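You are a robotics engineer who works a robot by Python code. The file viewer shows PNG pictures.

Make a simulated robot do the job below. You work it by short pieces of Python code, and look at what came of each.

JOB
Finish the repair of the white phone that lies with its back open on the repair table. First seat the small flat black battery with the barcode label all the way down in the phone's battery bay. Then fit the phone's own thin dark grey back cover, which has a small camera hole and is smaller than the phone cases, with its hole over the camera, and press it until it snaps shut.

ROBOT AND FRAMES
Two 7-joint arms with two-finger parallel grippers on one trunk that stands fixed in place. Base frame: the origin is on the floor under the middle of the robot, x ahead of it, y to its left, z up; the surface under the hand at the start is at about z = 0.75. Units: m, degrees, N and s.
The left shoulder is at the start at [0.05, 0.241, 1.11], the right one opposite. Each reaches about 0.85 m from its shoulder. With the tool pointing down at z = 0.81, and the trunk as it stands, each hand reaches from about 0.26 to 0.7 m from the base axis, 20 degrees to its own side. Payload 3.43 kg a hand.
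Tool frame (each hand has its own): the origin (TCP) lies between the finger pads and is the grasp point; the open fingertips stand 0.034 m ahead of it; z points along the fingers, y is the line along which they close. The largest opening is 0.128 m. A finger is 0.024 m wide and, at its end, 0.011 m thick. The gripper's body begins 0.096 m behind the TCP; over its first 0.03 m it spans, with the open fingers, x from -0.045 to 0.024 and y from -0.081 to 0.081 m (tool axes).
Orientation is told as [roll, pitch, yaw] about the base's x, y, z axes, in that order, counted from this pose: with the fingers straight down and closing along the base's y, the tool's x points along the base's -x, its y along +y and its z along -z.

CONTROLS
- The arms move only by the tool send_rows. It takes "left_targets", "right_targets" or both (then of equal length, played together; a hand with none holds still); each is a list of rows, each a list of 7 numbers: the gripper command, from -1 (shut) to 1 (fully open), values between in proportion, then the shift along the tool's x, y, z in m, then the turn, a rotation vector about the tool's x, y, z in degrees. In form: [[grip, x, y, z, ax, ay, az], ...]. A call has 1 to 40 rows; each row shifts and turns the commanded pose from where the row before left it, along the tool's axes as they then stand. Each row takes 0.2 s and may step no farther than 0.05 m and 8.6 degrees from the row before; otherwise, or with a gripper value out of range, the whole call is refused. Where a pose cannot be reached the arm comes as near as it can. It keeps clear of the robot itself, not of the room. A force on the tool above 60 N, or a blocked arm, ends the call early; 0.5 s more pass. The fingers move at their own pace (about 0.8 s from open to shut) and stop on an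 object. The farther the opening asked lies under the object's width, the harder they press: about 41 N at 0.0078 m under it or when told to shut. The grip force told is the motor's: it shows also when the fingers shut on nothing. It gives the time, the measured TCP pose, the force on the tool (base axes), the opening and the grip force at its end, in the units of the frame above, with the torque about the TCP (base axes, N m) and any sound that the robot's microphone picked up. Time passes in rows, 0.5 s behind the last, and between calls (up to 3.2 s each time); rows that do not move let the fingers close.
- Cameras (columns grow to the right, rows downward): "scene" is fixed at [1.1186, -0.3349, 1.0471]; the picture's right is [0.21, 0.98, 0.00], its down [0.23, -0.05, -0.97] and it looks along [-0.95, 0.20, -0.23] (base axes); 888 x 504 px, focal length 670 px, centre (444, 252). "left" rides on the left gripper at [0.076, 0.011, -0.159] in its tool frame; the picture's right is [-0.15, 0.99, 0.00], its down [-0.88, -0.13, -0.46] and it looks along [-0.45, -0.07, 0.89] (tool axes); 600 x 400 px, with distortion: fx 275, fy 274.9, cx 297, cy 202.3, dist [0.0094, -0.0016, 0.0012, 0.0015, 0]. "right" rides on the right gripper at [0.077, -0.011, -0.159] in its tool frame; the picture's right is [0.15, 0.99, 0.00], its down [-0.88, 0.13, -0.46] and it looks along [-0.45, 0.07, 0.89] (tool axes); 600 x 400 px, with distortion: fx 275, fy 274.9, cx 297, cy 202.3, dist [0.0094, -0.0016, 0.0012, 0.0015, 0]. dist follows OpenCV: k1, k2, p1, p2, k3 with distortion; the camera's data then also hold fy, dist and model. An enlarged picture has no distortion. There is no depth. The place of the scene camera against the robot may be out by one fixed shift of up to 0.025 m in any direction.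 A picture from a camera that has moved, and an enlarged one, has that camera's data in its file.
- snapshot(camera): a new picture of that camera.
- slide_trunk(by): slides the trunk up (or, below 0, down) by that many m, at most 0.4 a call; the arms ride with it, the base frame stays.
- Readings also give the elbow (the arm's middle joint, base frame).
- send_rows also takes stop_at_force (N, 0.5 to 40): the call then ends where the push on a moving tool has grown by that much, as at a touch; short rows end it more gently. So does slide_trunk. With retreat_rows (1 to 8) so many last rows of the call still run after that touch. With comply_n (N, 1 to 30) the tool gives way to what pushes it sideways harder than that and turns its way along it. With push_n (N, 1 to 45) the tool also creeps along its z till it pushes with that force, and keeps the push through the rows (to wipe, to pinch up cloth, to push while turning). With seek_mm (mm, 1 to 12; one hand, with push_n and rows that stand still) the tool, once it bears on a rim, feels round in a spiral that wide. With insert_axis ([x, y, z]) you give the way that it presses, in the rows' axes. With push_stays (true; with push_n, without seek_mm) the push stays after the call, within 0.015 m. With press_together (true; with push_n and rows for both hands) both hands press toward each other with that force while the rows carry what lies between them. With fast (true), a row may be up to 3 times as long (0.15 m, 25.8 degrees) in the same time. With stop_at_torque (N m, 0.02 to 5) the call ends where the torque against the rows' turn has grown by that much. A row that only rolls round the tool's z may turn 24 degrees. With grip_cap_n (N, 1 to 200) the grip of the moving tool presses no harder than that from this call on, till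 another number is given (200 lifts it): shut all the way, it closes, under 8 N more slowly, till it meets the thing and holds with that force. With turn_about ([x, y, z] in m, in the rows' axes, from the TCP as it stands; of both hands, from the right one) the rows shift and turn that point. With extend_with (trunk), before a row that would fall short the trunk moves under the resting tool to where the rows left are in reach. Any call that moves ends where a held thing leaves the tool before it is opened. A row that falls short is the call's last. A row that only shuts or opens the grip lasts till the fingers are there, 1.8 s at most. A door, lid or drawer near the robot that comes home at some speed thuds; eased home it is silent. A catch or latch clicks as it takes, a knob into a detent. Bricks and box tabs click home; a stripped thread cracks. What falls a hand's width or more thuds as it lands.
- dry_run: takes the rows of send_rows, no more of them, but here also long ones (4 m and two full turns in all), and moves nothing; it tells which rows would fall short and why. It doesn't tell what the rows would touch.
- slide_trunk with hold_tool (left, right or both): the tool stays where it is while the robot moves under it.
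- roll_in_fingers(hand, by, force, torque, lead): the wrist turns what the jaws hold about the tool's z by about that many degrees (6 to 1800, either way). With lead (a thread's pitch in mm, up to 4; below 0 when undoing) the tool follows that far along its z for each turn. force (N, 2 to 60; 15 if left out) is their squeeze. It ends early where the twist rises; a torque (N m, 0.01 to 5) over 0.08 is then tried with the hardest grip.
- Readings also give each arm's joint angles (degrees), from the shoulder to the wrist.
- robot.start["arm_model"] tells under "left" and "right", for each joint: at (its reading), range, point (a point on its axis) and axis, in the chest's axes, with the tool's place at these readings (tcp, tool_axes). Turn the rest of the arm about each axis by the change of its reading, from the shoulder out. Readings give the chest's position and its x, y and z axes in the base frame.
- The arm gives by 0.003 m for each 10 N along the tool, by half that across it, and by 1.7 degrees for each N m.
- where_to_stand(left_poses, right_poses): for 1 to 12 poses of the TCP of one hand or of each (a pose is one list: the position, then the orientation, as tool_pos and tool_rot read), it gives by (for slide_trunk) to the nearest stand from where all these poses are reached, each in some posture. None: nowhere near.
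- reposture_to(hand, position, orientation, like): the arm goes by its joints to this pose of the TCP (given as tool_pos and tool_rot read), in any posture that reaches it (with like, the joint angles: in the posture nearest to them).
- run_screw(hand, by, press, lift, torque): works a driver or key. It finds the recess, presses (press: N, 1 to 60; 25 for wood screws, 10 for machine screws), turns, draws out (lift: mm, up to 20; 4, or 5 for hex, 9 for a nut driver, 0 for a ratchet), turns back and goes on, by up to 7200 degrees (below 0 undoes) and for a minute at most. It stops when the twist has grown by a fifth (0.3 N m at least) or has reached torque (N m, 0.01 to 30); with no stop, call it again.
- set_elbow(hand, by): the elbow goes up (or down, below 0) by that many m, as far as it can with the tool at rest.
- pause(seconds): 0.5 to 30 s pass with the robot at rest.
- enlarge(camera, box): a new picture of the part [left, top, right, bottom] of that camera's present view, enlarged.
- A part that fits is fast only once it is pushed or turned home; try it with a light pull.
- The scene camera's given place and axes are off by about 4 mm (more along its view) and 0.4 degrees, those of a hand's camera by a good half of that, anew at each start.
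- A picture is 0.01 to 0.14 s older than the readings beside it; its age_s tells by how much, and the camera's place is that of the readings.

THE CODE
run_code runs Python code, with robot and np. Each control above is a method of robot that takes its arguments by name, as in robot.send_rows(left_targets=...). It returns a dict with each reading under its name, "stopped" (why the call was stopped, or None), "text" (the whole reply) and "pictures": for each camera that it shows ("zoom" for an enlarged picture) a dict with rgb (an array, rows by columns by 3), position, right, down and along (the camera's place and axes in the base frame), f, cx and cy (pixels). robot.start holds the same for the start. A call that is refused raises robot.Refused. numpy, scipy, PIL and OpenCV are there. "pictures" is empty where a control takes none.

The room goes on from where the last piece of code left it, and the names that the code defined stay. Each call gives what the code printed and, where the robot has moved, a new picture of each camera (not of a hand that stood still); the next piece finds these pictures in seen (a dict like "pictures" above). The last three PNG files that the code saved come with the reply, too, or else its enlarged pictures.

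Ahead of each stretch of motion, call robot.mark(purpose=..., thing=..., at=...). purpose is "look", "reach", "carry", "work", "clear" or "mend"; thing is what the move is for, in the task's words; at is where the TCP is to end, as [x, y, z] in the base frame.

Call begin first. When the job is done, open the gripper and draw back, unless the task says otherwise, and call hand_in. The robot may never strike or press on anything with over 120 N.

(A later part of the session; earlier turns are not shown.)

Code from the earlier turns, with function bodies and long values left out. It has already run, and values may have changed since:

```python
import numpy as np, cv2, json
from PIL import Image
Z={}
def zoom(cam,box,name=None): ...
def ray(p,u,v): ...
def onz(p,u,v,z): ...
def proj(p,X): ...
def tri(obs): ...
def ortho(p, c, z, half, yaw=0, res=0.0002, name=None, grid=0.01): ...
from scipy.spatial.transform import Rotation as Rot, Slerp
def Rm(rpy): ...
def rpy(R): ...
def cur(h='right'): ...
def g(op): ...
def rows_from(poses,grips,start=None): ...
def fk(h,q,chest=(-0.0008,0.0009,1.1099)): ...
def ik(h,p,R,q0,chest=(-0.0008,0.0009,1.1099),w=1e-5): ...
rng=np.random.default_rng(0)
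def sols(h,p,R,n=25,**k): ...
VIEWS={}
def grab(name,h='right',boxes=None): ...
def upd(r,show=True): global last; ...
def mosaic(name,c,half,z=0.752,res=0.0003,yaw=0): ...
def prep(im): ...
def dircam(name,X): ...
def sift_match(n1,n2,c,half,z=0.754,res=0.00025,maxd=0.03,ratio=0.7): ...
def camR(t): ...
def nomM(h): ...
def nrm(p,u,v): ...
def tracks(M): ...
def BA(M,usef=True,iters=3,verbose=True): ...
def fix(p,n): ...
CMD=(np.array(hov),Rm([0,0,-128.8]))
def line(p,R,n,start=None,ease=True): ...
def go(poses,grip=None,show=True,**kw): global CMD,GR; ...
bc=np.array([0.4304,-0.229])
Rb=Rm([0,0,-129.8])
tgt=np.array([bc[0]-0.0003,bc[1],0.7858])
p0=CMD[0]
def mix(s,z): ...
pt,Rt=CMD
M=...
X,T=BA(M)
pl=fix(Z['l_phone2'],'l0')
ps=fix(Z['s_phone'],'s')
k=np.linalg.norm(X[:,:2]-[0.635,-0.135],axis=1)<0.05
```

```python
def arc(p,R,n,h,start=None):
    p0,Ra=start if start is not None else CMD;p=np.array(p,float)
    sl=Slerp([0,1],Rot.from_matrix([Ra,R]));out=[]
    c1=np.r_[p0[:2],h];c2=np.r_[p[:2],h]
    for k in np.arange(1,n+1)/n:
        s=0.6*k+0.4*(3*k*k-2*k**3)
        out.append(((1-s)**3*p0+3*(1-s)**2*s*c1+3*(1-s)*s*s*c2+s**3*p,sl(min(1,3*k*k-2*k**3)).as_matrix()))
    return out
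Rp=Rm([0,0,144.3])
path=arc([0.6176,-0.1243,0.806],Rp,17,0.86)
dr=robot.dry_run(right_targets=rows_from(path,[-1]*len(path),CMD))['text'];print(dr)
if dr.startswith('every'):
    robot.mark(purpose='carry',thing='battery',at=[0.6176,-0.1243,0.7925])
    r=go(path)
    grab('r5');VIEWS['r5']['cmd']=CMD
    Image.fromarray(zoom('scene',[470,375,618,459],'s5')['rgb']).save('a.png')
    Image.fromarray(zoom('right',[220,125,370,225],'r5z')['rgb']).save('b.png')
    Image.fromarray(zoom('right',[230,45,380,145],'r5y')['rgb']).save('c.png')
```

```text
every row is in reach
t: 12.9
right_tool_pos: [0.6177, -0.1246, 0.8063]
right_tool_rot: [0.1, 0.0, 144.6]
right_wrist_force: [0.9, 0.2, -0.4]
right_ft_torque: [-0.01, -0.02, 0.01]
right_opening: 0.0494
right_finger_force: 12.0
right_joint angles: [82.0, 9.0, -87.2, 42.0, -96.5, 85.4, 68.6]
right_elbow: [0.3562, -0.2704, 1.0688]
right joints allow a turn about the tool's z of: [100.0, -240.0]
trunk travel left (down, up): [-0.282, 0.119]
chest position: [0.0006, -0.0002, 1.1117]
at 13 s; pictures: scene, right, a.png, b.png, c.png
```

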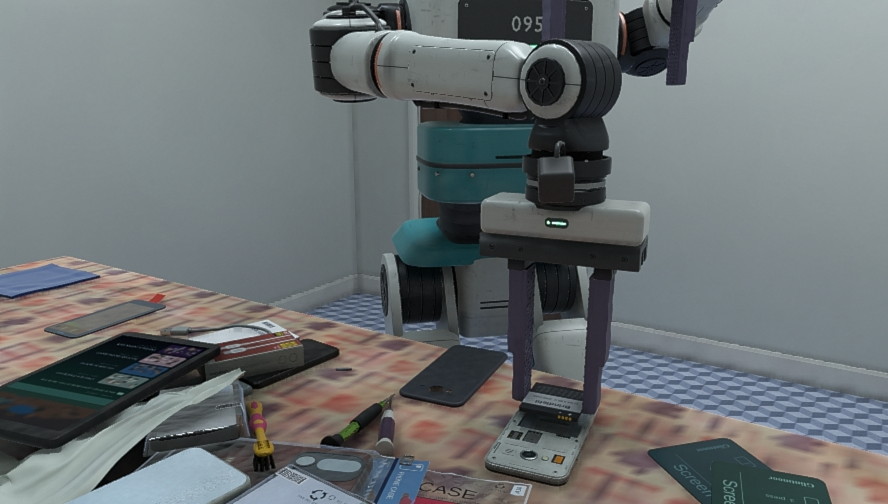

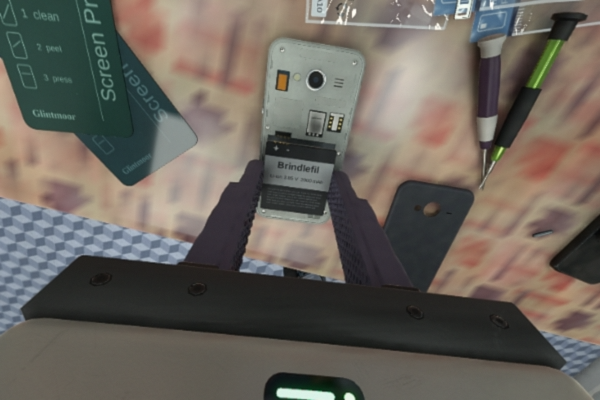

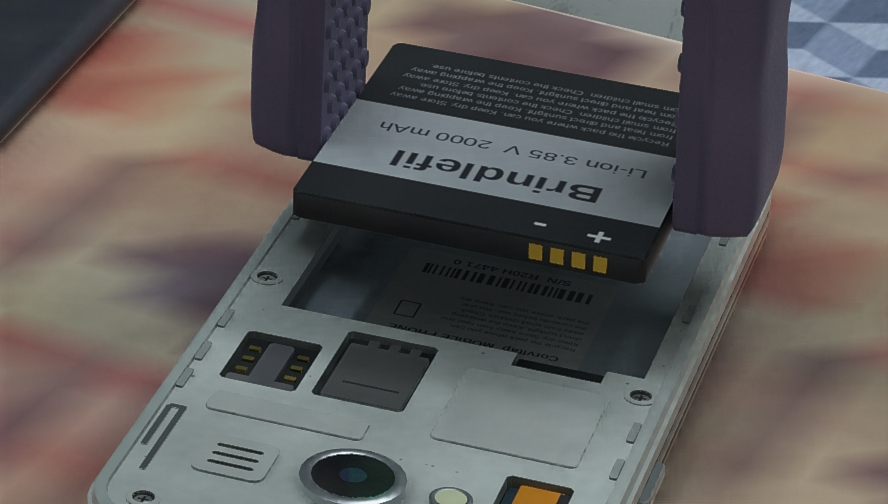

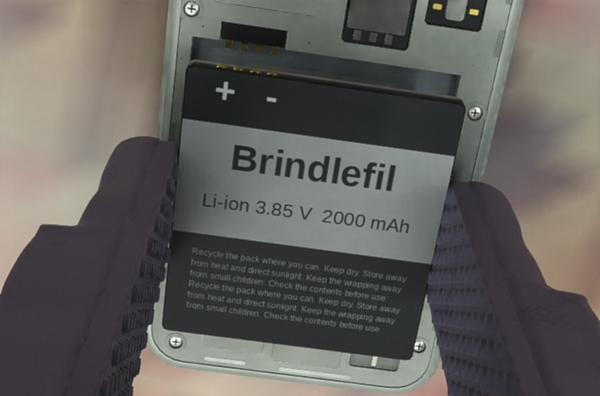

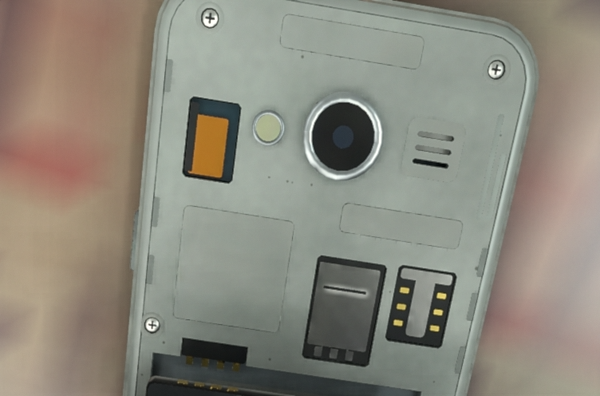

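```python
VIEWS['s']['tiles'].append(Z['s_phone'])
for b in ('l0','s','r0','r3','r1'):
    m=[k for k in sift_match('r5',b,(0.62,-0.15),0.2,maxd=0.012 if b!='s' else 0.04)];print(b,len(m));M+=m
X,T=BA(M)
pr=fix(Z['r5z'],'r5');ps=fix(Z['s5'],'s')
def pairpts(p1,p2,c,z,half,yaw,res=0.0001,maxd=0.004):
    a=cv2.cvtColor(ortho(p1,c,z,half,yaw,res),cv2.COLOR_RGB2GRAY);b=cv2.cvtColor(ortho(p2,c,z,half,yaw,res),cv2.COLOR_RGB2GRAY)
    sf=cv2.SIFT_create(contrastThreshold=0.015);ka,da=sf.detectAndCompute(a,None);kb,db=sf.detectAndCompute(b,None)
    t=np.radians(yaw); A=np.array([np.cos(t),np.sin(t),0]);Bv=np.array([-np.sin(t),np.cos(t),0])
    w=lambda pt:np.array([c[0],c[1],z])+(half-pt[1]*res)*A+(half-pt[0]*res)*Bv
    out=[]
    for m,n in cv2.BFMatcher().knnMatch(da,db,k=2):
        u,v=ka[m.queryIdx].pt,kb[m.trainIdx].pt
        if m.distance<0.75*n.distance and np.hypot(*np.subtract(u,v))*res<maxd:
            Xx,e=tri([(p1,proj(p1,w(u))),(p2,proj(p2,w(v)))])
            if e[0]<0.4: out.append(np.r_[Xx,e[0]])
    return np.array(out)
Q=pairpts(pr,ps,(0.6176,-0.1243),0.7738,0.03,-35.7);print(len(Q),np.median(Q,0))
Q=Q[abs(Q[:,2]-np.median(Q[:,2]))<0.0005]
co=np.linalg.lstsq(np.c_[Q[:,:2]-[0.6176,-0.1243],np.ones(len(Q))],Q[:,2],rcond=None)[0];print('plane',co)
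for r_,s_ in (((191,9),(639,397)),((475,113),(267,276))): print(tri([(pr,r_),(ps,s_)]))
ortho(pr,(0.6176,-0.1243),co[2],0.04,yaw=-35.7,res=0.0001,name='a.png');
ortho(pr,(0.6176,-0.1243),0.7575,0.04,yaw=-35.7,res=0.0001,name='b.png');
ortho(fix(Z['l_phone2'],'l0'),(0.6176,-0.1243),0.7575,0.04,yaw=-35.7,res=0.0001,name='c.png');
k=np.linalg.norm(X[:,:2]-[0.635,-0.135],axis=1)<0.06;print(np.percentile(X[k,2],[10,30,50,70,90]))
```

```text
l0 58
s 42
r0 6
r3 3
r1 3
1220 med err mm 0.05465336763426677
1128 med err mm 0.03715753077832569
1008 med err mm 0.03123438404288047
r0 tool [ 0.3803 -0.3771  1.034 ] [ 0.07 -0.04 -0.06] read [ 0.3806 -0.3784  1.0337]
l0 tool [0.4405 0.001  1.074 ] [-0.01 -0.02  0.03] read [0.4405 0.001  1.074 ]
r1 tool [ 0.43   -0.2568  0.8699] [  -0.01    0.07 -128.84] read [ 0.4312 -0.2568  0.8697]
s [ 0.0014  0.0035 -0.0085] [-0.1037 -0.2717 -0.2793]
r2 tool [ 0.4246 -0.2586  0.7967] [  -0.15    0.01 -128.79] read [ 0.4238 -0.2593  0.7971]
r3 tool [ 0.4296 -0.2291  0.7852] [  -0.07   -0.02 -129.77] read [ 0.4289 -0.2289  0.7849]
r5 tool [ 0.6175 -0.1239  0.8063] [  0.13   0.05 144.5 ] read [ 0.6177 -0.1246  0.8063]
mount [ 0.079 -0.011 -0.158] [0.0338 0.1161 0.2246] finger [ 0.0001  0.0009 -0.0001]
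344 [ 0.6112 -0.1223  0.7752  0.    ]
plane [-0.005  -0.0038  0.7752]
(array([ 0.6599, -0.1219,  0.7574]), [0.0, 0.0])
(array([ 0.6171, -0.1611,  0.7577]), [0.1, 0.1])
[0.7536 0.7537 0.757  0.7573 0.7576]
at 13 s; pictures: a.png, b.png, c.png
```

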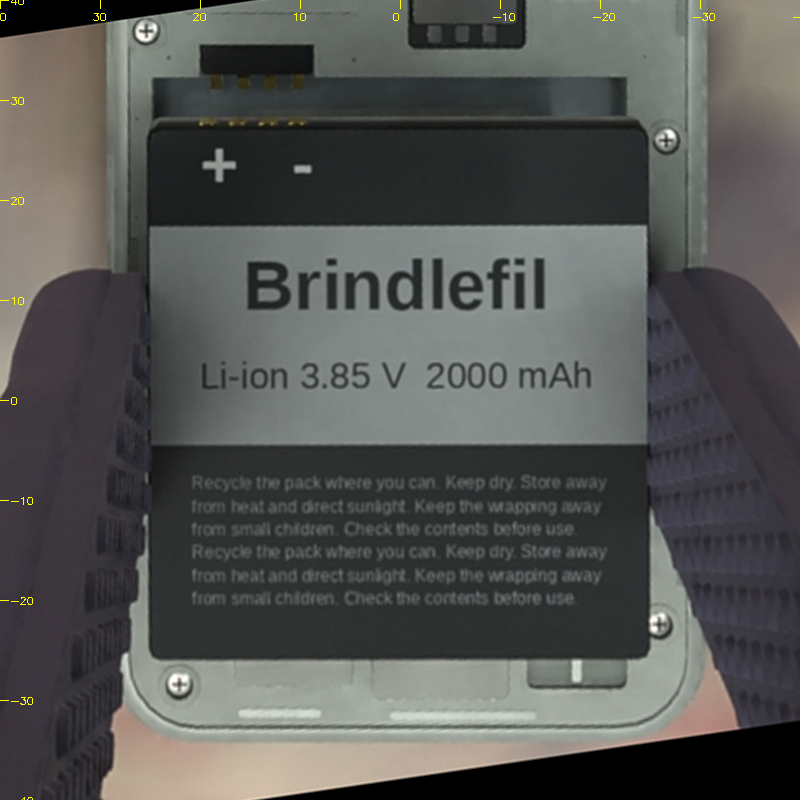

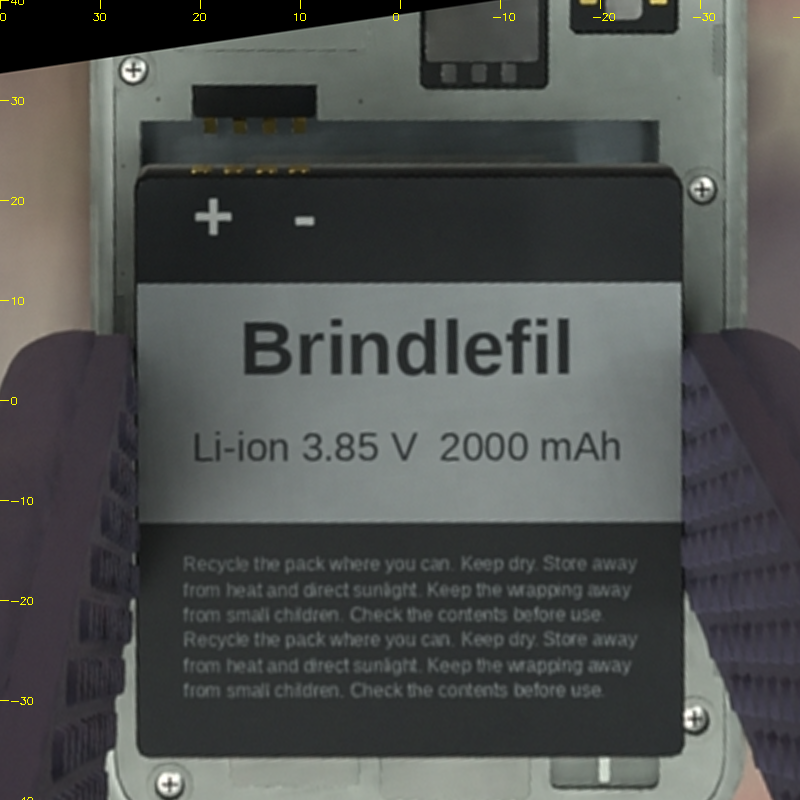

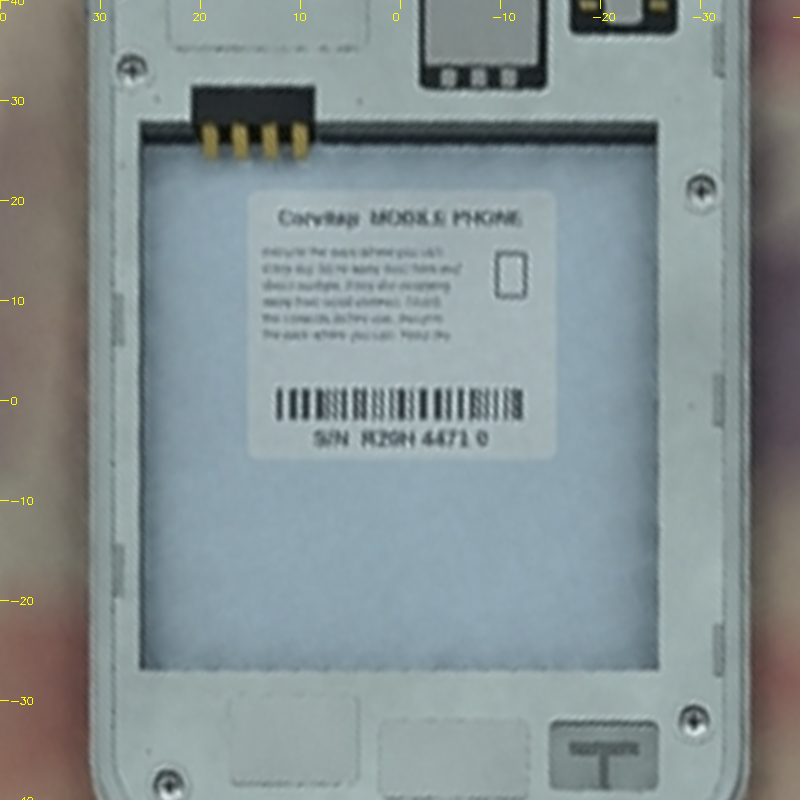

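```python
t_=np.radians(-35.7);Aa=np.array([np.cos(t_),np.sin(t_),0]);Bb=np.array([-np.sin(t_),np.cos(t_),0])
p1=CMD[0]-0.0004*Aa
r=go([(p1-[0,0,d],Rp) for d in (0.005,0.009,0.012,0.0135,0.0145,0.015)],stop_at_force=4)
grab('r6');VIEWS['r6']['cmd']=CMD
Image.fromarray(zoom('scene',[470,375,618,459],'s6')['rgb']).save('a.png')
Image.fromarray(zoom('right',[220,125,370,225],'r6z')['rgb']).save('b.png')
```

```text
t: 14.2
right_tool_pos: [0.6176, -0.1242, 0.7934]
right_tool_rot: [0.1, 0.1, 144.1]
right_wrist_force: [-0.1, -0.1, 0.9]
right_ft_torque: [0.03, 0.0, -0.01]
right_opening: 0.0494
right_finger_force: 12.1
right_joint angles: [80.8, 8.4, -87.5, 40.9, -96.9, 84.0, 68.5]
right_elbow: [0.3551, -0.2692, 1.0637]
right joints allow a turn about the tool's z of: [100.0, -240.0]
trunk travel left (down, up): [-0.282, 0.119]
chest position: [0.0004, -0.0001, 1.1118]
at 14 s; pictures: scene, right, a.png, b.png
```

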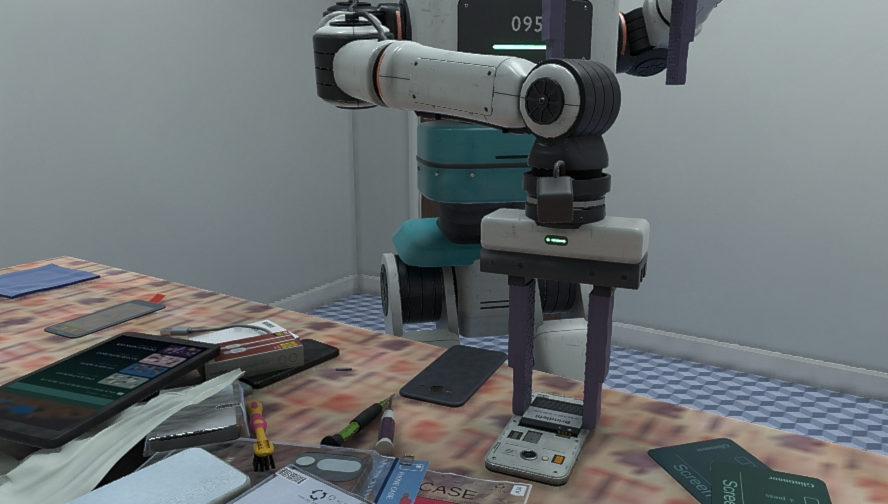

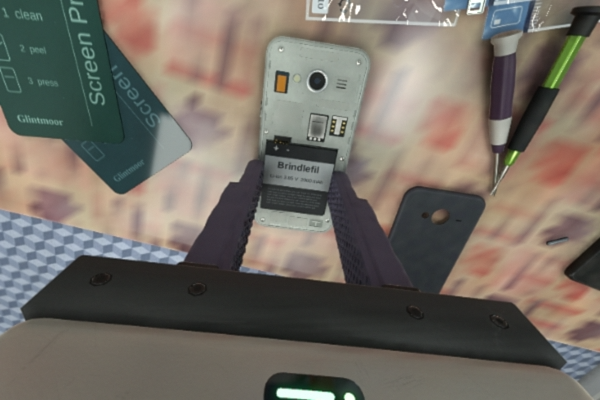

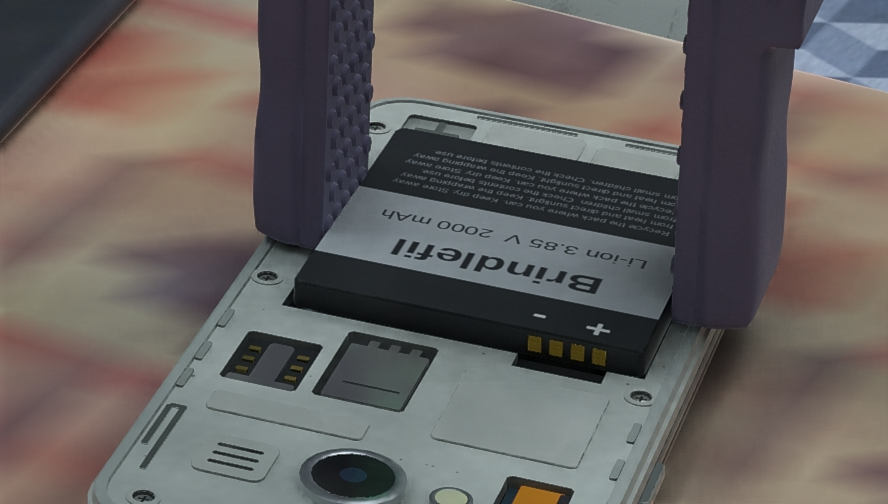

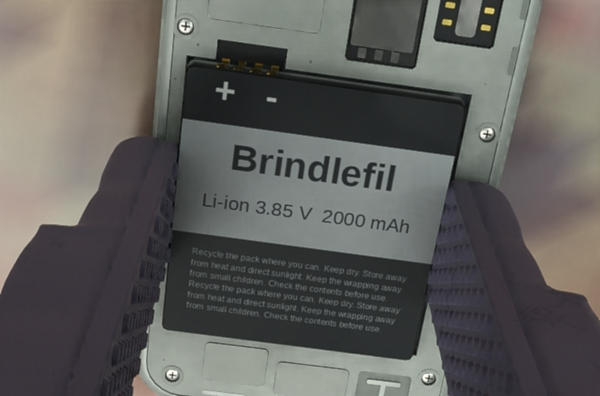

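```python
m=[k for k in sift_match('r6','r5',(0.62,-0.15),0.2,maxd=0.012) if np.linalg.norm(k[1]-k[3])>0.003];print(len(m))
sel=rng.permutation(len(m))[:250];M+=[m[i] for i in sel]
for b in ('l0','s'):
    m=sift_match('r6',b,(0.62,-0.15),0.2,maxd=0.012 if b!='s' else 0.04);print(b,len(m));M+=m
X,T=BA(M)
def plane(p1,p2,c,z,half=0.026,yaw=-35.7,tol=0.001):
    Q=pairpts(p1,p2,c,z,half,yaw,maxd=0.01)
    Q=Q[abs(Q[:,2]-np.median(Q[:,2]))<0.003]
    for it in range(3):
        A=np.c_[(Q[:,:2]-c[:2])@Aa[:2],(Q[:,:2]-c[:2])@Bb[:2],np.ones(len(Q))]
        co=np.linalg.lstsq(A,Q[:,2],rcond=None)[0];Q=Q[abs(A@co-Q[:,2])<tol/(it+1)**1.5]
    print('plane n',len(Q),'slope a,b deg',np.degrees(co[:2]),'z',round(co[2],5));return co
c0=np.array([0.6176,-0.1243])
pr=fix(Z['r6z'],'r6');ps=fix(Z['s6'],'s')
co=plane(pr,ps,c0,0.761)
for r_,s_ in (((185,26),(639,397)),((487,134),(267,276)),((429,378),(376,128))): print(tri([(pr,r_),(ps,s_)]))
ortho(pr,c0,co[2],0.04,yaw=-35.7,res=0.0001,name='a.png');ortho(pr,c0,0.7575,0.04,yaw=-35.7,res=0.0001,name='b.png');
```

```text
313
l0 51
s 45
1458 med err mm 0.056315007476821805
1354 med err mm 0.03746300400187968
1218 med err mm 0.031116324023339373
r0 tool [ 0.3803 -0.3771  1.0339] [ 0.09 -0.02 -0.05] read [ 0.3806 -0.3784  1.0337]
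l0 tool [0.4405 0.001  1.0739] [-0.01 -0.02  0.03] read [0.4405 0.001  1.074 ]
r1 tool [ 0.43   -0.2568  0.8698] [  -0.01    0.05 -128.83] read [ 0.4312 -0.2568  0.8697]
s [ 0.0012  0.0033 -0.0092] [-0.0996 -0.2367 -0.2849]
r2 tool [ 0.4245 -0.2586  0.7967] [  -0.16   -0.01 -128.78] read [ 0.4238 -0.2593  0.7971]
r3 tool [ 0.4296 -0.2291  0.7851] [  -0.07   -0.04 -129.76] read [ 0.4289 -0.2289  0.7849]
r5 tool [ 0.6174 -0.124   0.8061] [  0.21   0.12 144.54] read [ 0.6177 -0.1246  0.8063]
r6 tool [ 0.6176 -0.1239  0.7922] [ -0.05   0.01 144.13] read [ 0.6176 -0.1242  0.7934]
mount [ 0.0789 -0.0109 -0.1579] [0.0603 0.1255 0.2408] finger [ 0.0001  0.0009 -0.0001]
plane n 354 slope a,b deg [ 0.0924 -0.3702] z 0.761
(array([ 0.6599, -0.1221,  0.7573]), [0.0, 0.0])
(array([ 0.6172, -0.1613,  0.7576]), [0.1, 0.1])
(array([ 0.5747, -0.1298,  0.7572]), [0.2, 0.2])
at 14 s; pictures: a.png, b.png
```

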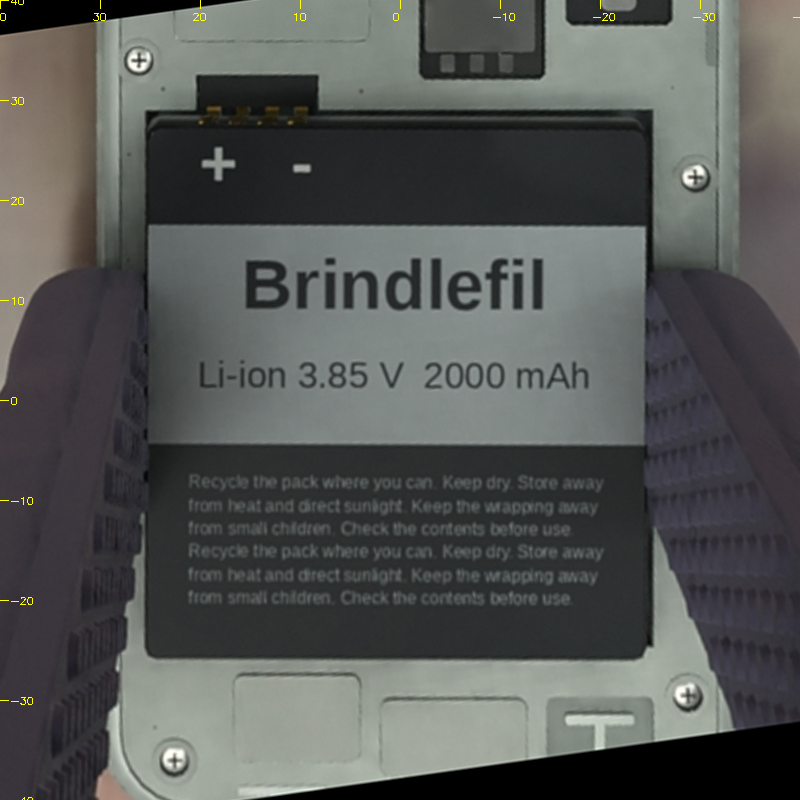

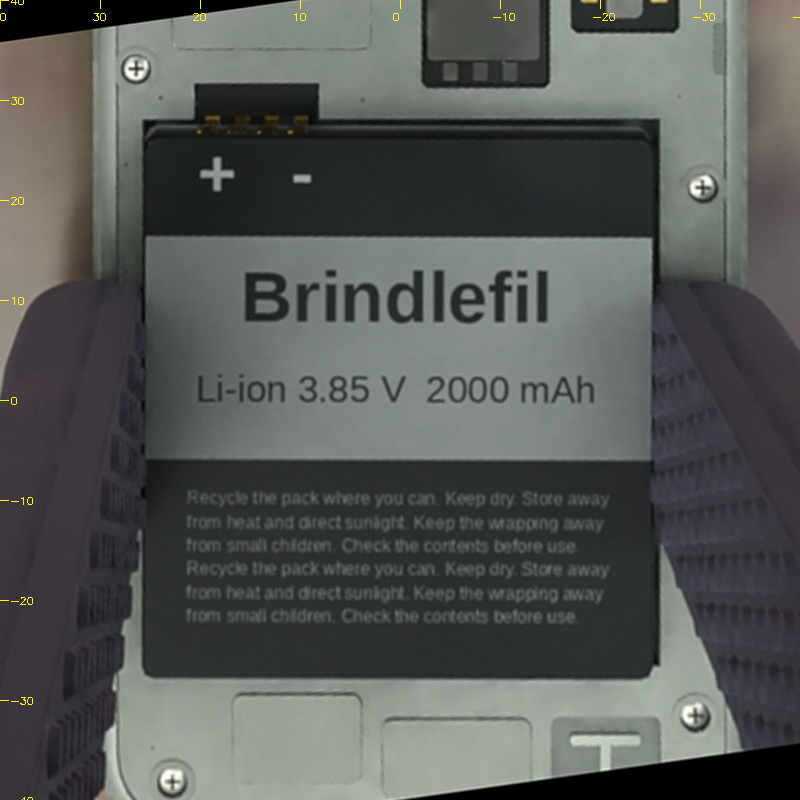

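```python
p1=CMD[0]-0.0003*Bb-0.0002*Aa-[0,0,0.0005]
robot.mark(purpose='clear',thing='battery',at=list(map(float,p1+[0,0,0.009])))
r=go([(p1,Rp),(p1,Rp),(p1,Rp),(p1+[0,0,0.003],Rp),(p1+[0,0,0.009],Rp)],[-1,-1,g(0.056),g(0.056),g(0.056)])
Image.fromarray(zoom('scene',[470,375,618,459],'s7')['rgb']).save('a.png')
Image.fromarray(zoom('right',[220,125,370,225],'r7z')['rgb']).save('b.png')
```

```text
t: 16.0
right_tool_pos: [0.6174, -0.123, 0.8]
right_tool_rot: [0.1, 0.1, 144.1]
right_wrist_force: [-0.5, 0.1, 0.3]
right_ft_torque: [-0.01, 0.01, 0.01]
right_opening: 0.0555
right_finger_force: 0.1
right_joint angles: [81.5, 9.1, -87.4, 42.2, -96.8, 84.7, 69.1]
right_elbow: [0.3587, -0.2705, 1.0665]
right joints allow a turn about the tool's z of: [100.0, -240.0]
trunk travel left (down, up): [-0.282, 0.119]
chest position: [0.0006, -0.0002, 1.1117]
at 16 s; pictures: scene, right, a.png, b.png
```

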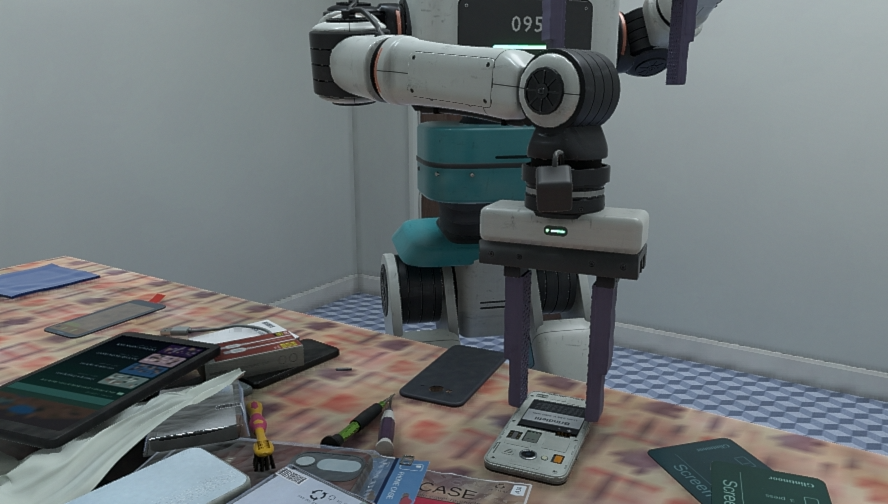

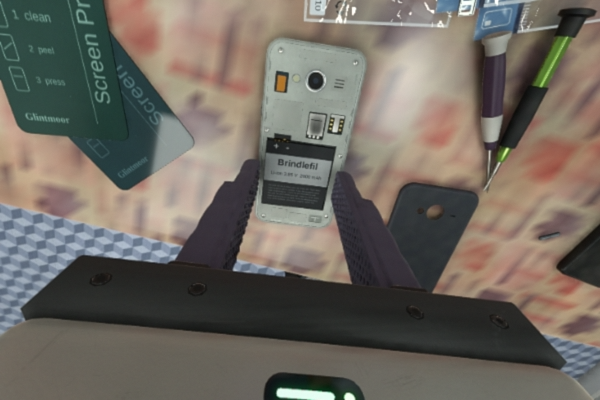

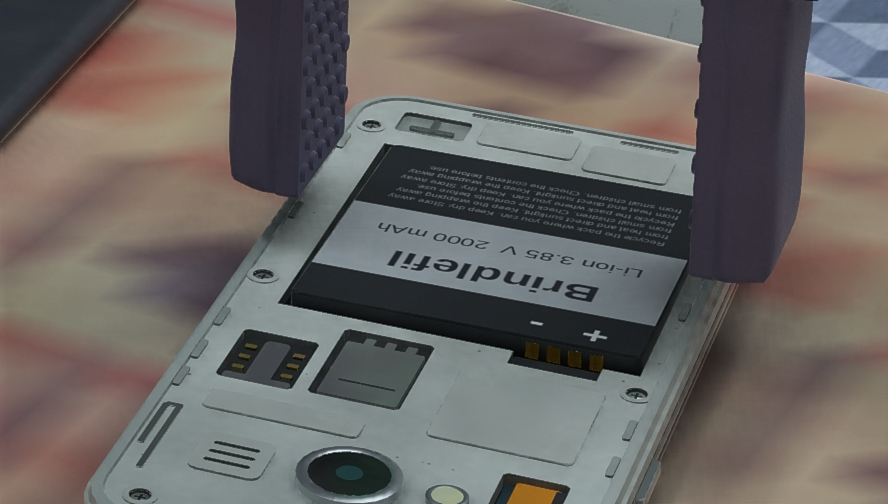

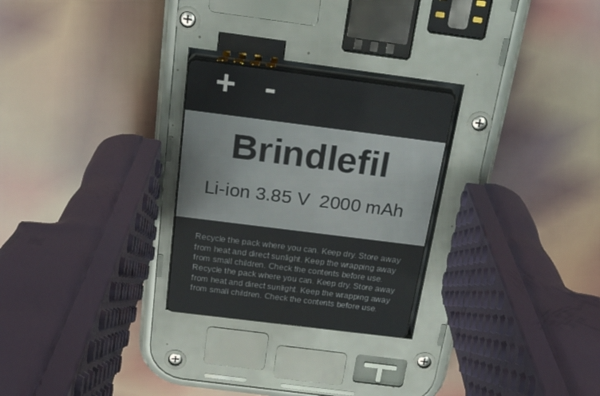

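```python
p2=np.r_[c0,0]+0.012*Aa-0.0005*Bb
robot.mark(purpose='work',thing='battery',at=[float(p2[0]),float(p2[1]),0.7915])
pa=CMD[0].copy()
def mx(s,z): return (np.r_[(pa+(p2-pa)*s)[:2],z],Rp)
r=go([mx(0.25,0.7995),mx(0.55,0.7995),mx(0.85,0.799),mx(1,0.7975),mx(1,0.796)],g(0.016))
r=go([CMD]*8,push_n=15)
Image.fromarray(zoom('scene',[470,375,618,459],'s8')['rgb']).save('a.png')
Image.fromarray(zoom('right',[220,125,370,225],'r8z')['rgb']).save('b.png')
```

```text
t: 17.5
right_tool_pos: [0.6265, -0.1317, 0.796]
right_tool_rot: [0.1, -0.1, 144.3]
right_wrist_force: [-0.3, 0.8, -0.2]
right_ft_torque: [0.01, -0.03, 0.0]
right_opening: 0.0379
right_finger_force: 0.1
right_joint angles: [81.3, 6.8, -87.1, 35.5, -96.4, 84.2, 64.6]
right_elbow: [0.3583, -0.2567, 1.0638]
right joints allow a turn about the tool's z of: [100.0, -230.0]
trunk travel left (down, up): [-0.282, 0.119]
chest position: [0.0006, -0.0001, 1.1117]
t: 19.9
right_tool_pos: [0.6277, -0.1316, 0.7927]
right_tool_rot: [0.0, 0.1, 144.3]
right_wrist_force: [-2.2, -1.8, 14.4]
right_mean force: [-1.95, -1.18, 12.71]
right_ft_torque: [-0.1, 0.16, -0.01]
right_opening: 0.0159
right_finger_force: 2.2
right_joint angles: [80.9, 6.3, -87.3, 34.5, -96.6, 83.6, 64.2]
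right_elbow: [0.3555, -0.2544, 1.0648]
right joints allow a turn about the tool's z of: [110.0, -230.0]
trunk travel left (down, up): [-0.282, 0.119]
chest position: [-0.0012, -0.0003, 1.1101]
at 20 s; pictures: scene, right, a.png, b.png
```

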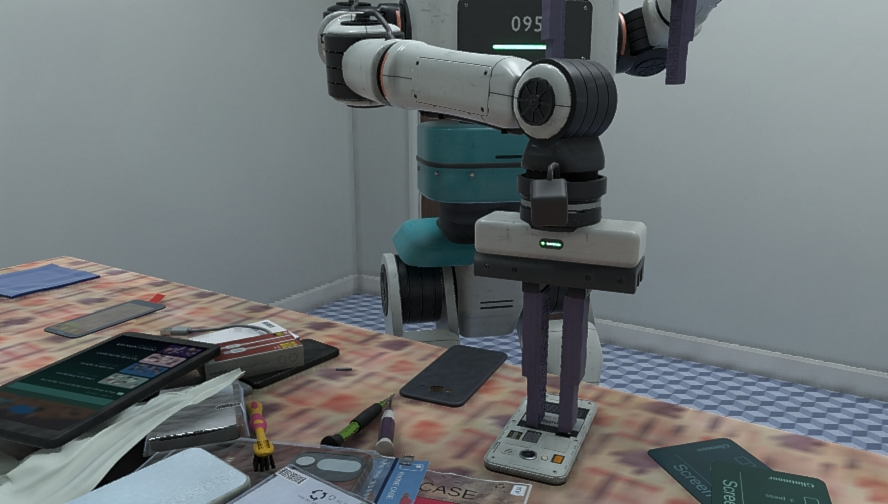

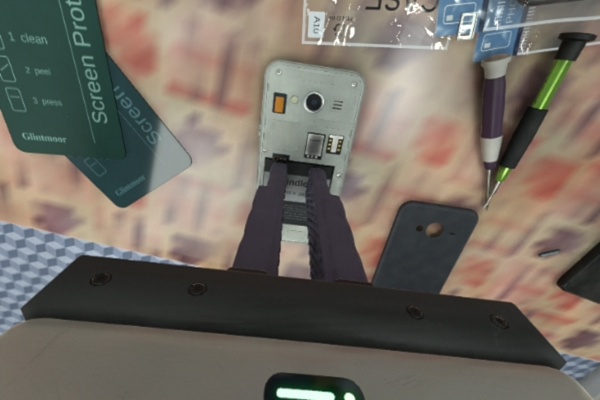

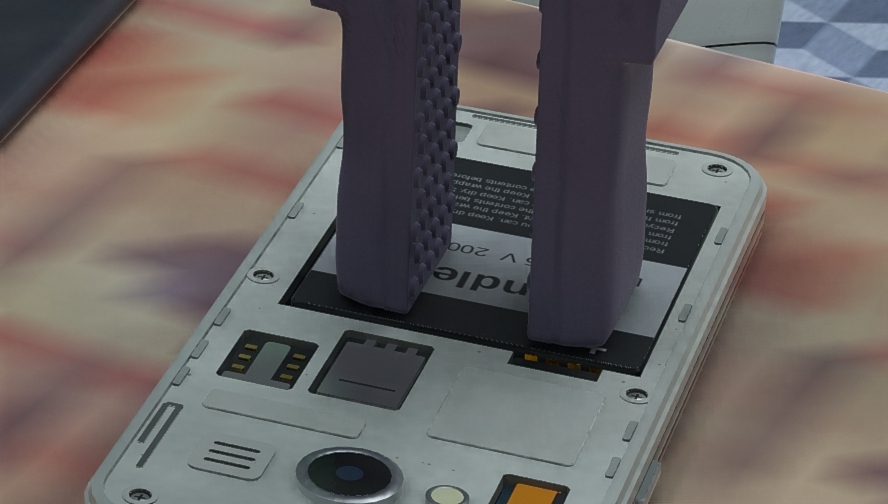

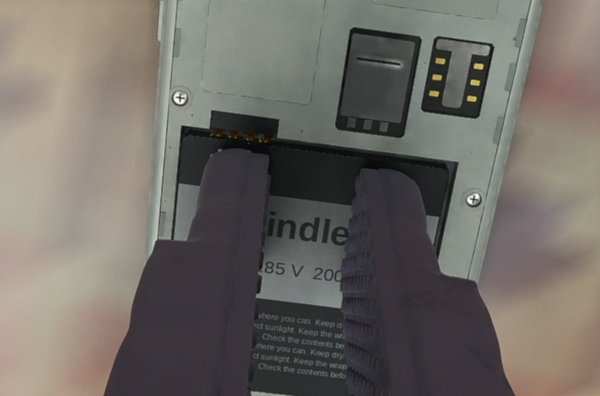

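```python
print(r['text'])
def onphone(P):
    d=P[:2]-np.array([0.633,-0.138]);return abs(d@Aa[:2])<0.08 and abs(d@Bb[:2])<0.045
def oncover(P):
    d=P[:2]-np.array([0.493,-0.183]);return abs(d@Aa[:2])<0.08 and abs(d@Bb[:2])<0.045
def addview(name,prev,cmd=True,c=(0.62,-0.15),nmax=120):
    global M,X,T
    grab(name)
    if cmd: VIEWS[name]['cmd']=CMD
    VIEWS['s']['tiles']=[zoom('scene',[x,y,x+222,y+126]) for x in (290,460,640) for y in (300,378)]
    for b in prev:
        m=[k for k in sift_match(name,b,c,0.2,maxd=0.012) if not onphone(k[4]) and not oncover(k[4]) and np.linalg.norm(k[1]-k[3])>0.002]
        print(b,len(m),end='; ');M+=[m[i] for i in rng.permutation(len(m))[:nmax]]
    m=sift_match(name,'s',c,0.2,maxd=0.04);print('s',len(m));M+=m
    X,T=BA(M,verbose=False);pt,Rt=VIEWS[name]['est'];print(name,'tool',pt,np.round(rpy(Rt),2))
addview('r8',['r5','l0'],cmd=False)
pr=fix(Z['r8z'],'r8');ps=fix(Z['s8'],'s')
co=plane(pr,ps,c0,0.758)
co2=plane(fix(zoom('right',[235,65,385,165]),'r8'),fix(zoom('scene',[460,405,608,489]),'s'),c0+0.056*Aa[:2],0.7575)
for r_,s_ in (((180,127),(640,375)),((458,162),(279,303)),((186,138),(634,364)),((451,171),(292,293))): print(tri([(pr,r_),(ps,s_)]))
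```

```text
t: 19.9
left_tool_pos: [0.4409, 0.001, 1.0746]
left_tool_rot: [0.0, -0.2, 0.1]
left_wrist_force: [-1.0, -0.1, 0.3]
left_mean force: [-0.16, -0.03, 0.09]
left_ft_torque: [-0.02, -0.02, 0.0]
left_opening: 0.1279
left_finger_force: 0.0
left_joint angles: [121.1, 9.3, -95.7, 77.9, -59.9, 96.0, -111.4]
left_elbow: [0.3129, 0.2697, 1.2666]
right_tool_pos: [0.6277, -0.1316, 0.7927]
right_tool_rot: [0.0, 0.1, 144.3]
right_wrist_force: [-2.2, -1.8, 14.4]
right_mean force: [-1.95, -1.18, 12.71]
right_ft_torque: [-0.1, 0.16, -0.01]
right_opening: 0.0159
right_finger_force: 2.2
right_joint angles: [80.9, 6.3, -87.3, 34.5, -96.6, 83.6, 64.2]
right_elbow: [0.3555, -0.2544, 1.0648]
right joints allow a turn about the tool's z of: [110.0, -230.0]
trunk travel left (down, up): [-0.282, 0.119]
chest position: [-0.0012, -0.0003, 1.1101]
chest axes: [[1.0, 0.0, 0.0017], [0.0, 1.0, -0.0002], [-0.0017, 0.0002, 1.0]]
r5 205; l0 45; s 114
r8 tool [ 0.6276 -0.1315  0.7923] [  0.02   0.11 144.16]
plane n 85 slope a,b deg [ 0.129  -0.0986] z 0.75733
plane n 14 slope a,b deg [-0.121  -0.2054] z 0.75677
(array([ 0.6545, -0.1196,  0.7573]), [0.0, 0.0])
(array([ 0.6246, -0.1619,  0.7573]), [0.1, 0.1])
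(array([ 0.6522, -0.1196,  0.7577]), [0.0, 0.0])
(array([ 0.6241, -0.1599,  0.7584]), [0.3, 0.3])
at 20 s; pictures: 226_zoom.png, 227_zoom.png, 228_zoom.png
```

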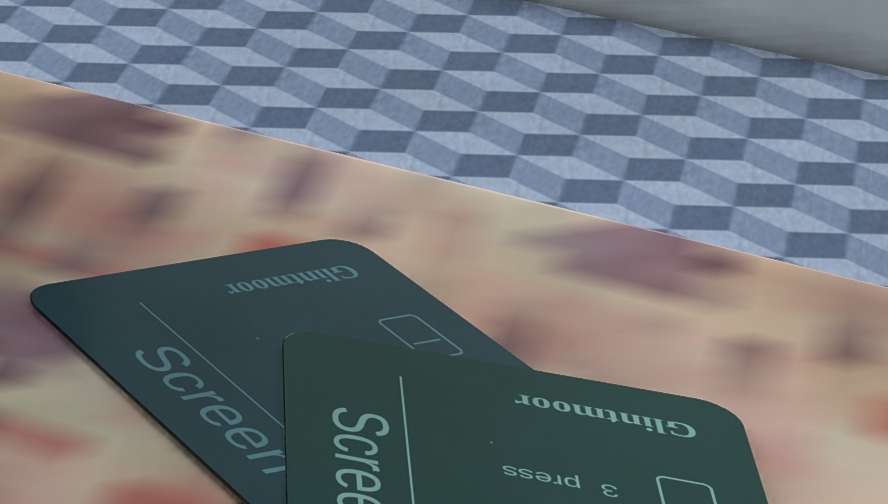

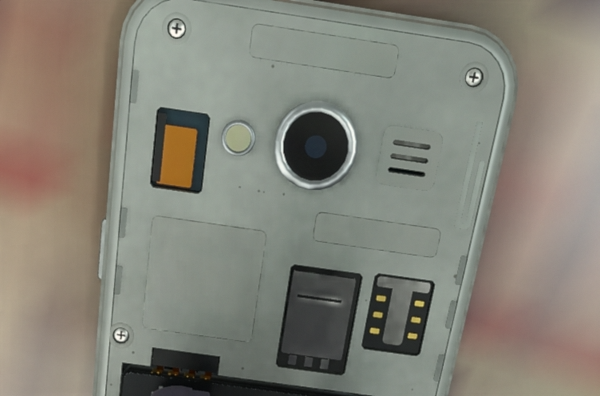

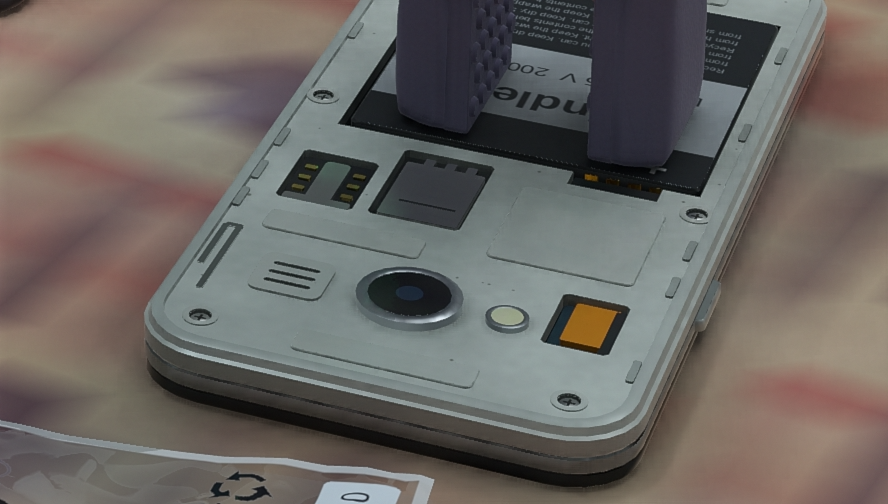

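```python
ps=fix(zoom('scene',[380,335,528,419],'s_cov'),'s')
Image.fromarray(ps['rgb']).save('a.png')
ortho(fix(Z['r3_cov'],'r3'),(0.493,-0.183),0.7535,0.08,yaw=-36.5,res=0.00016,name='b.png');
o1=ortho(ps,(0.533,-0.213),0.7535,0.03,yaw=-36.5,res=0.0001);o2=ortho(fix(Z['r3_hole'],'r3'),(0.533,-0.213),0.7535,0.03,yaw=-36.5,res=0.0001)
Image.fromarray(np.clip(np.hstack([o1,o2])*1.8,0,255).astype(np.uint8)).save('c.png')
```

```text
at 20 s; pictures: a.png, b.png, c.png
```

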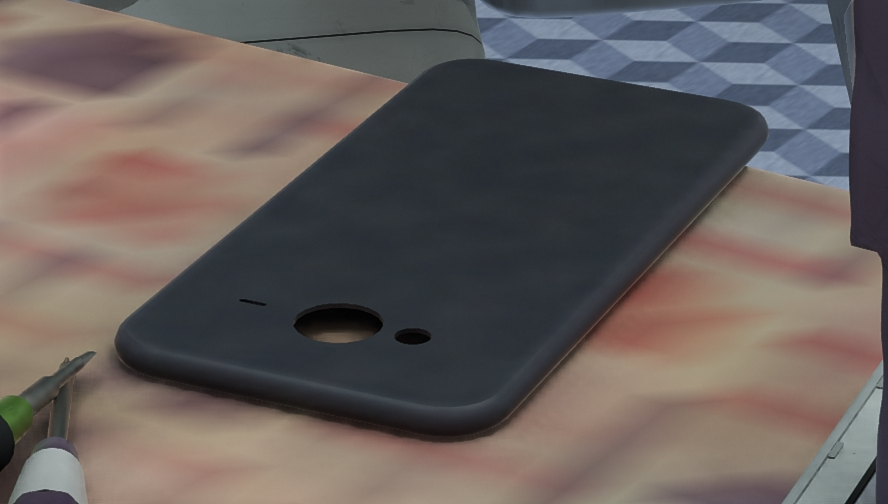

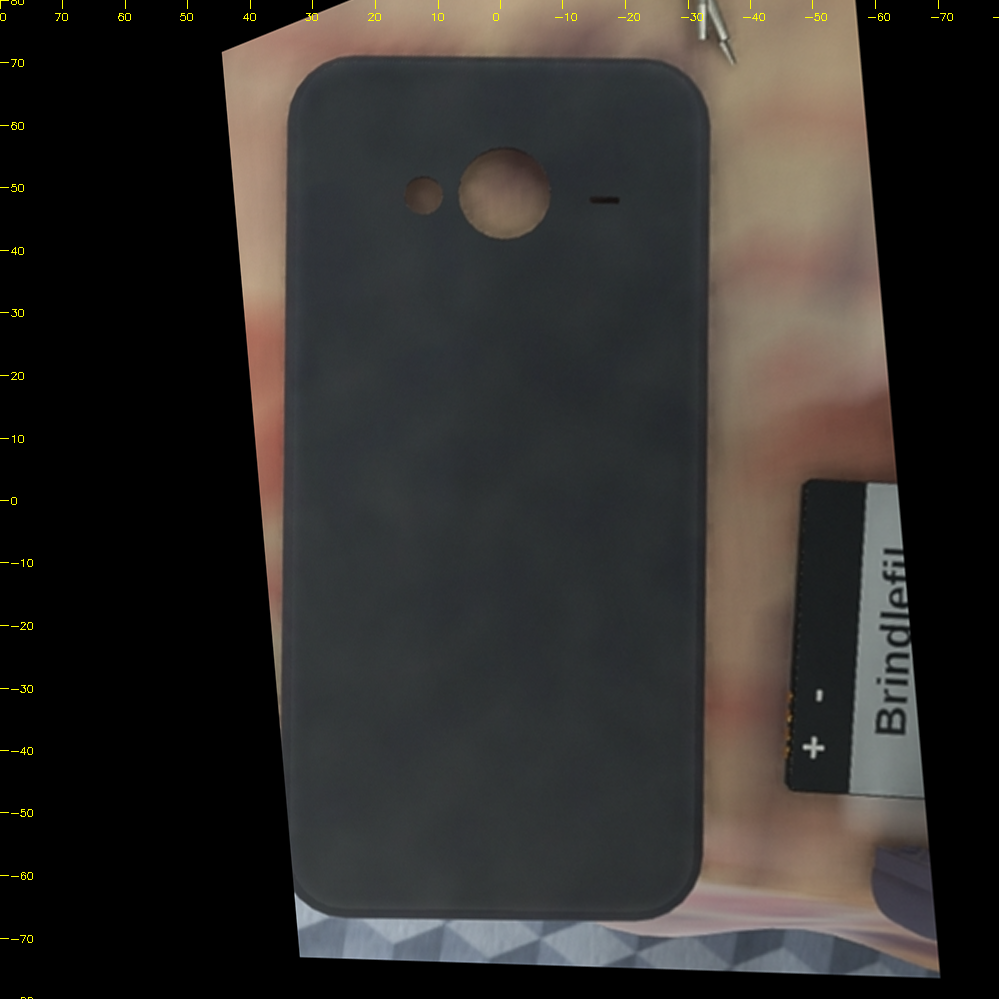

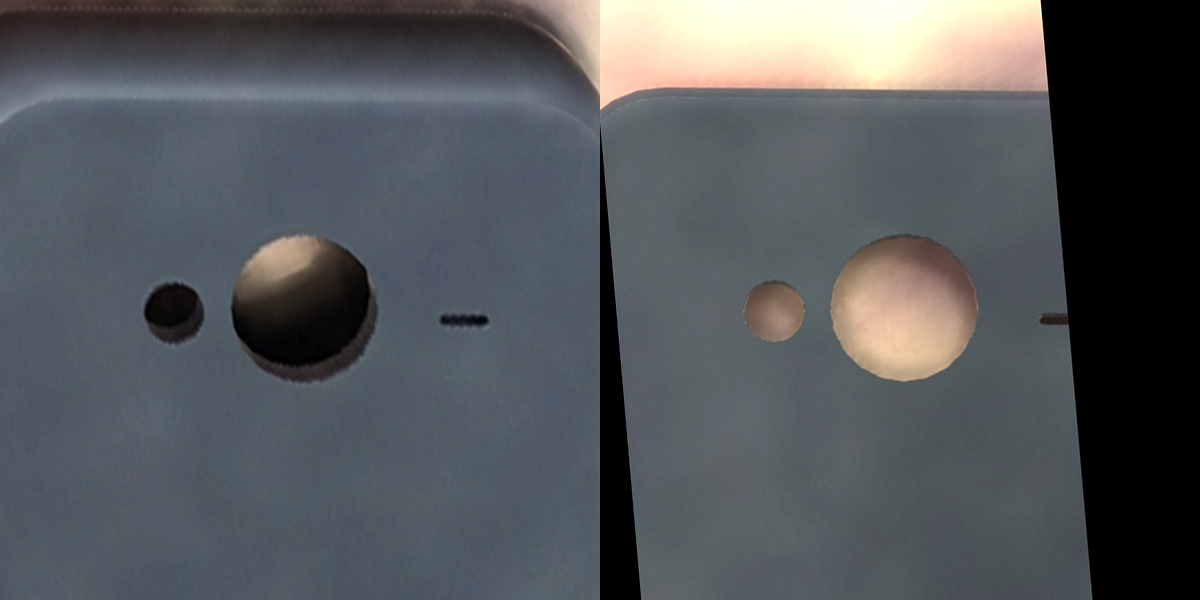

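```python
CMD=(np.r_[CMD[0][:2],0.7915],Rp)
cc=np.array([0.4950,-0.1837]);Rc=Rm([0,0,142.9])
robot.mark(purpose='reach',thing='back cover',at=[cc[0],cc[1],0.785])
path=arc([cc[0],cc[1],0.80],Rc,11,0.835)
r=go(path,[g(0.016)]+[g(0.084)]*10)
addview('r9',['r5','r3','r2','l0'],cmd=False,c=(0.56,-0.2))
Image.fromarray(zoom('scene',[470,375,618,459],'s9')['rgb']).save('a.png')
pz=fix(zoom('right',[175,85,445,265],'r9z'),'r9')
ortho(pz,cc,0.7535,0.08,yaw=-37.1,res=0.00016,name='b.png');
Image.fromarray(zoom('scene',[380,325,528,409],'s9c')['rgb']).save('c.png')
```

```text
t: 22.5
right_tool_pos: [0.4961, -0.1844, 0.7922]
right_tool_rot: [0.2, 0.1, 143.2]
right_wrist_force: [0.6, -0.1, -0.4]
right_ft_torque: [0.01, 0.03, -0.01]
right_opening: 0.0835
right_finger_force: 0.1
right_joint angles: [78.3, 37.4, -88.4, 91.1, -99.4, 84.9, 90.8]
right_elbow: [0.3019, -0.4156, 1.0627]
right joints allow a turn about the tool's z of: [80.0, -260.0]
trunk travel left (down, up): [-0.282, 0.119]
chest position: [-0.0003, 0.0008, 1.1122]
r5 8; r3 6; r2 3; l0 8; s 160
r9 tool [ 0.4947 -0.1843  0.7928] [  0.27   0.06 143.19]
at 22 s; pictures: scene, right, a.png, b.png, c.png
```

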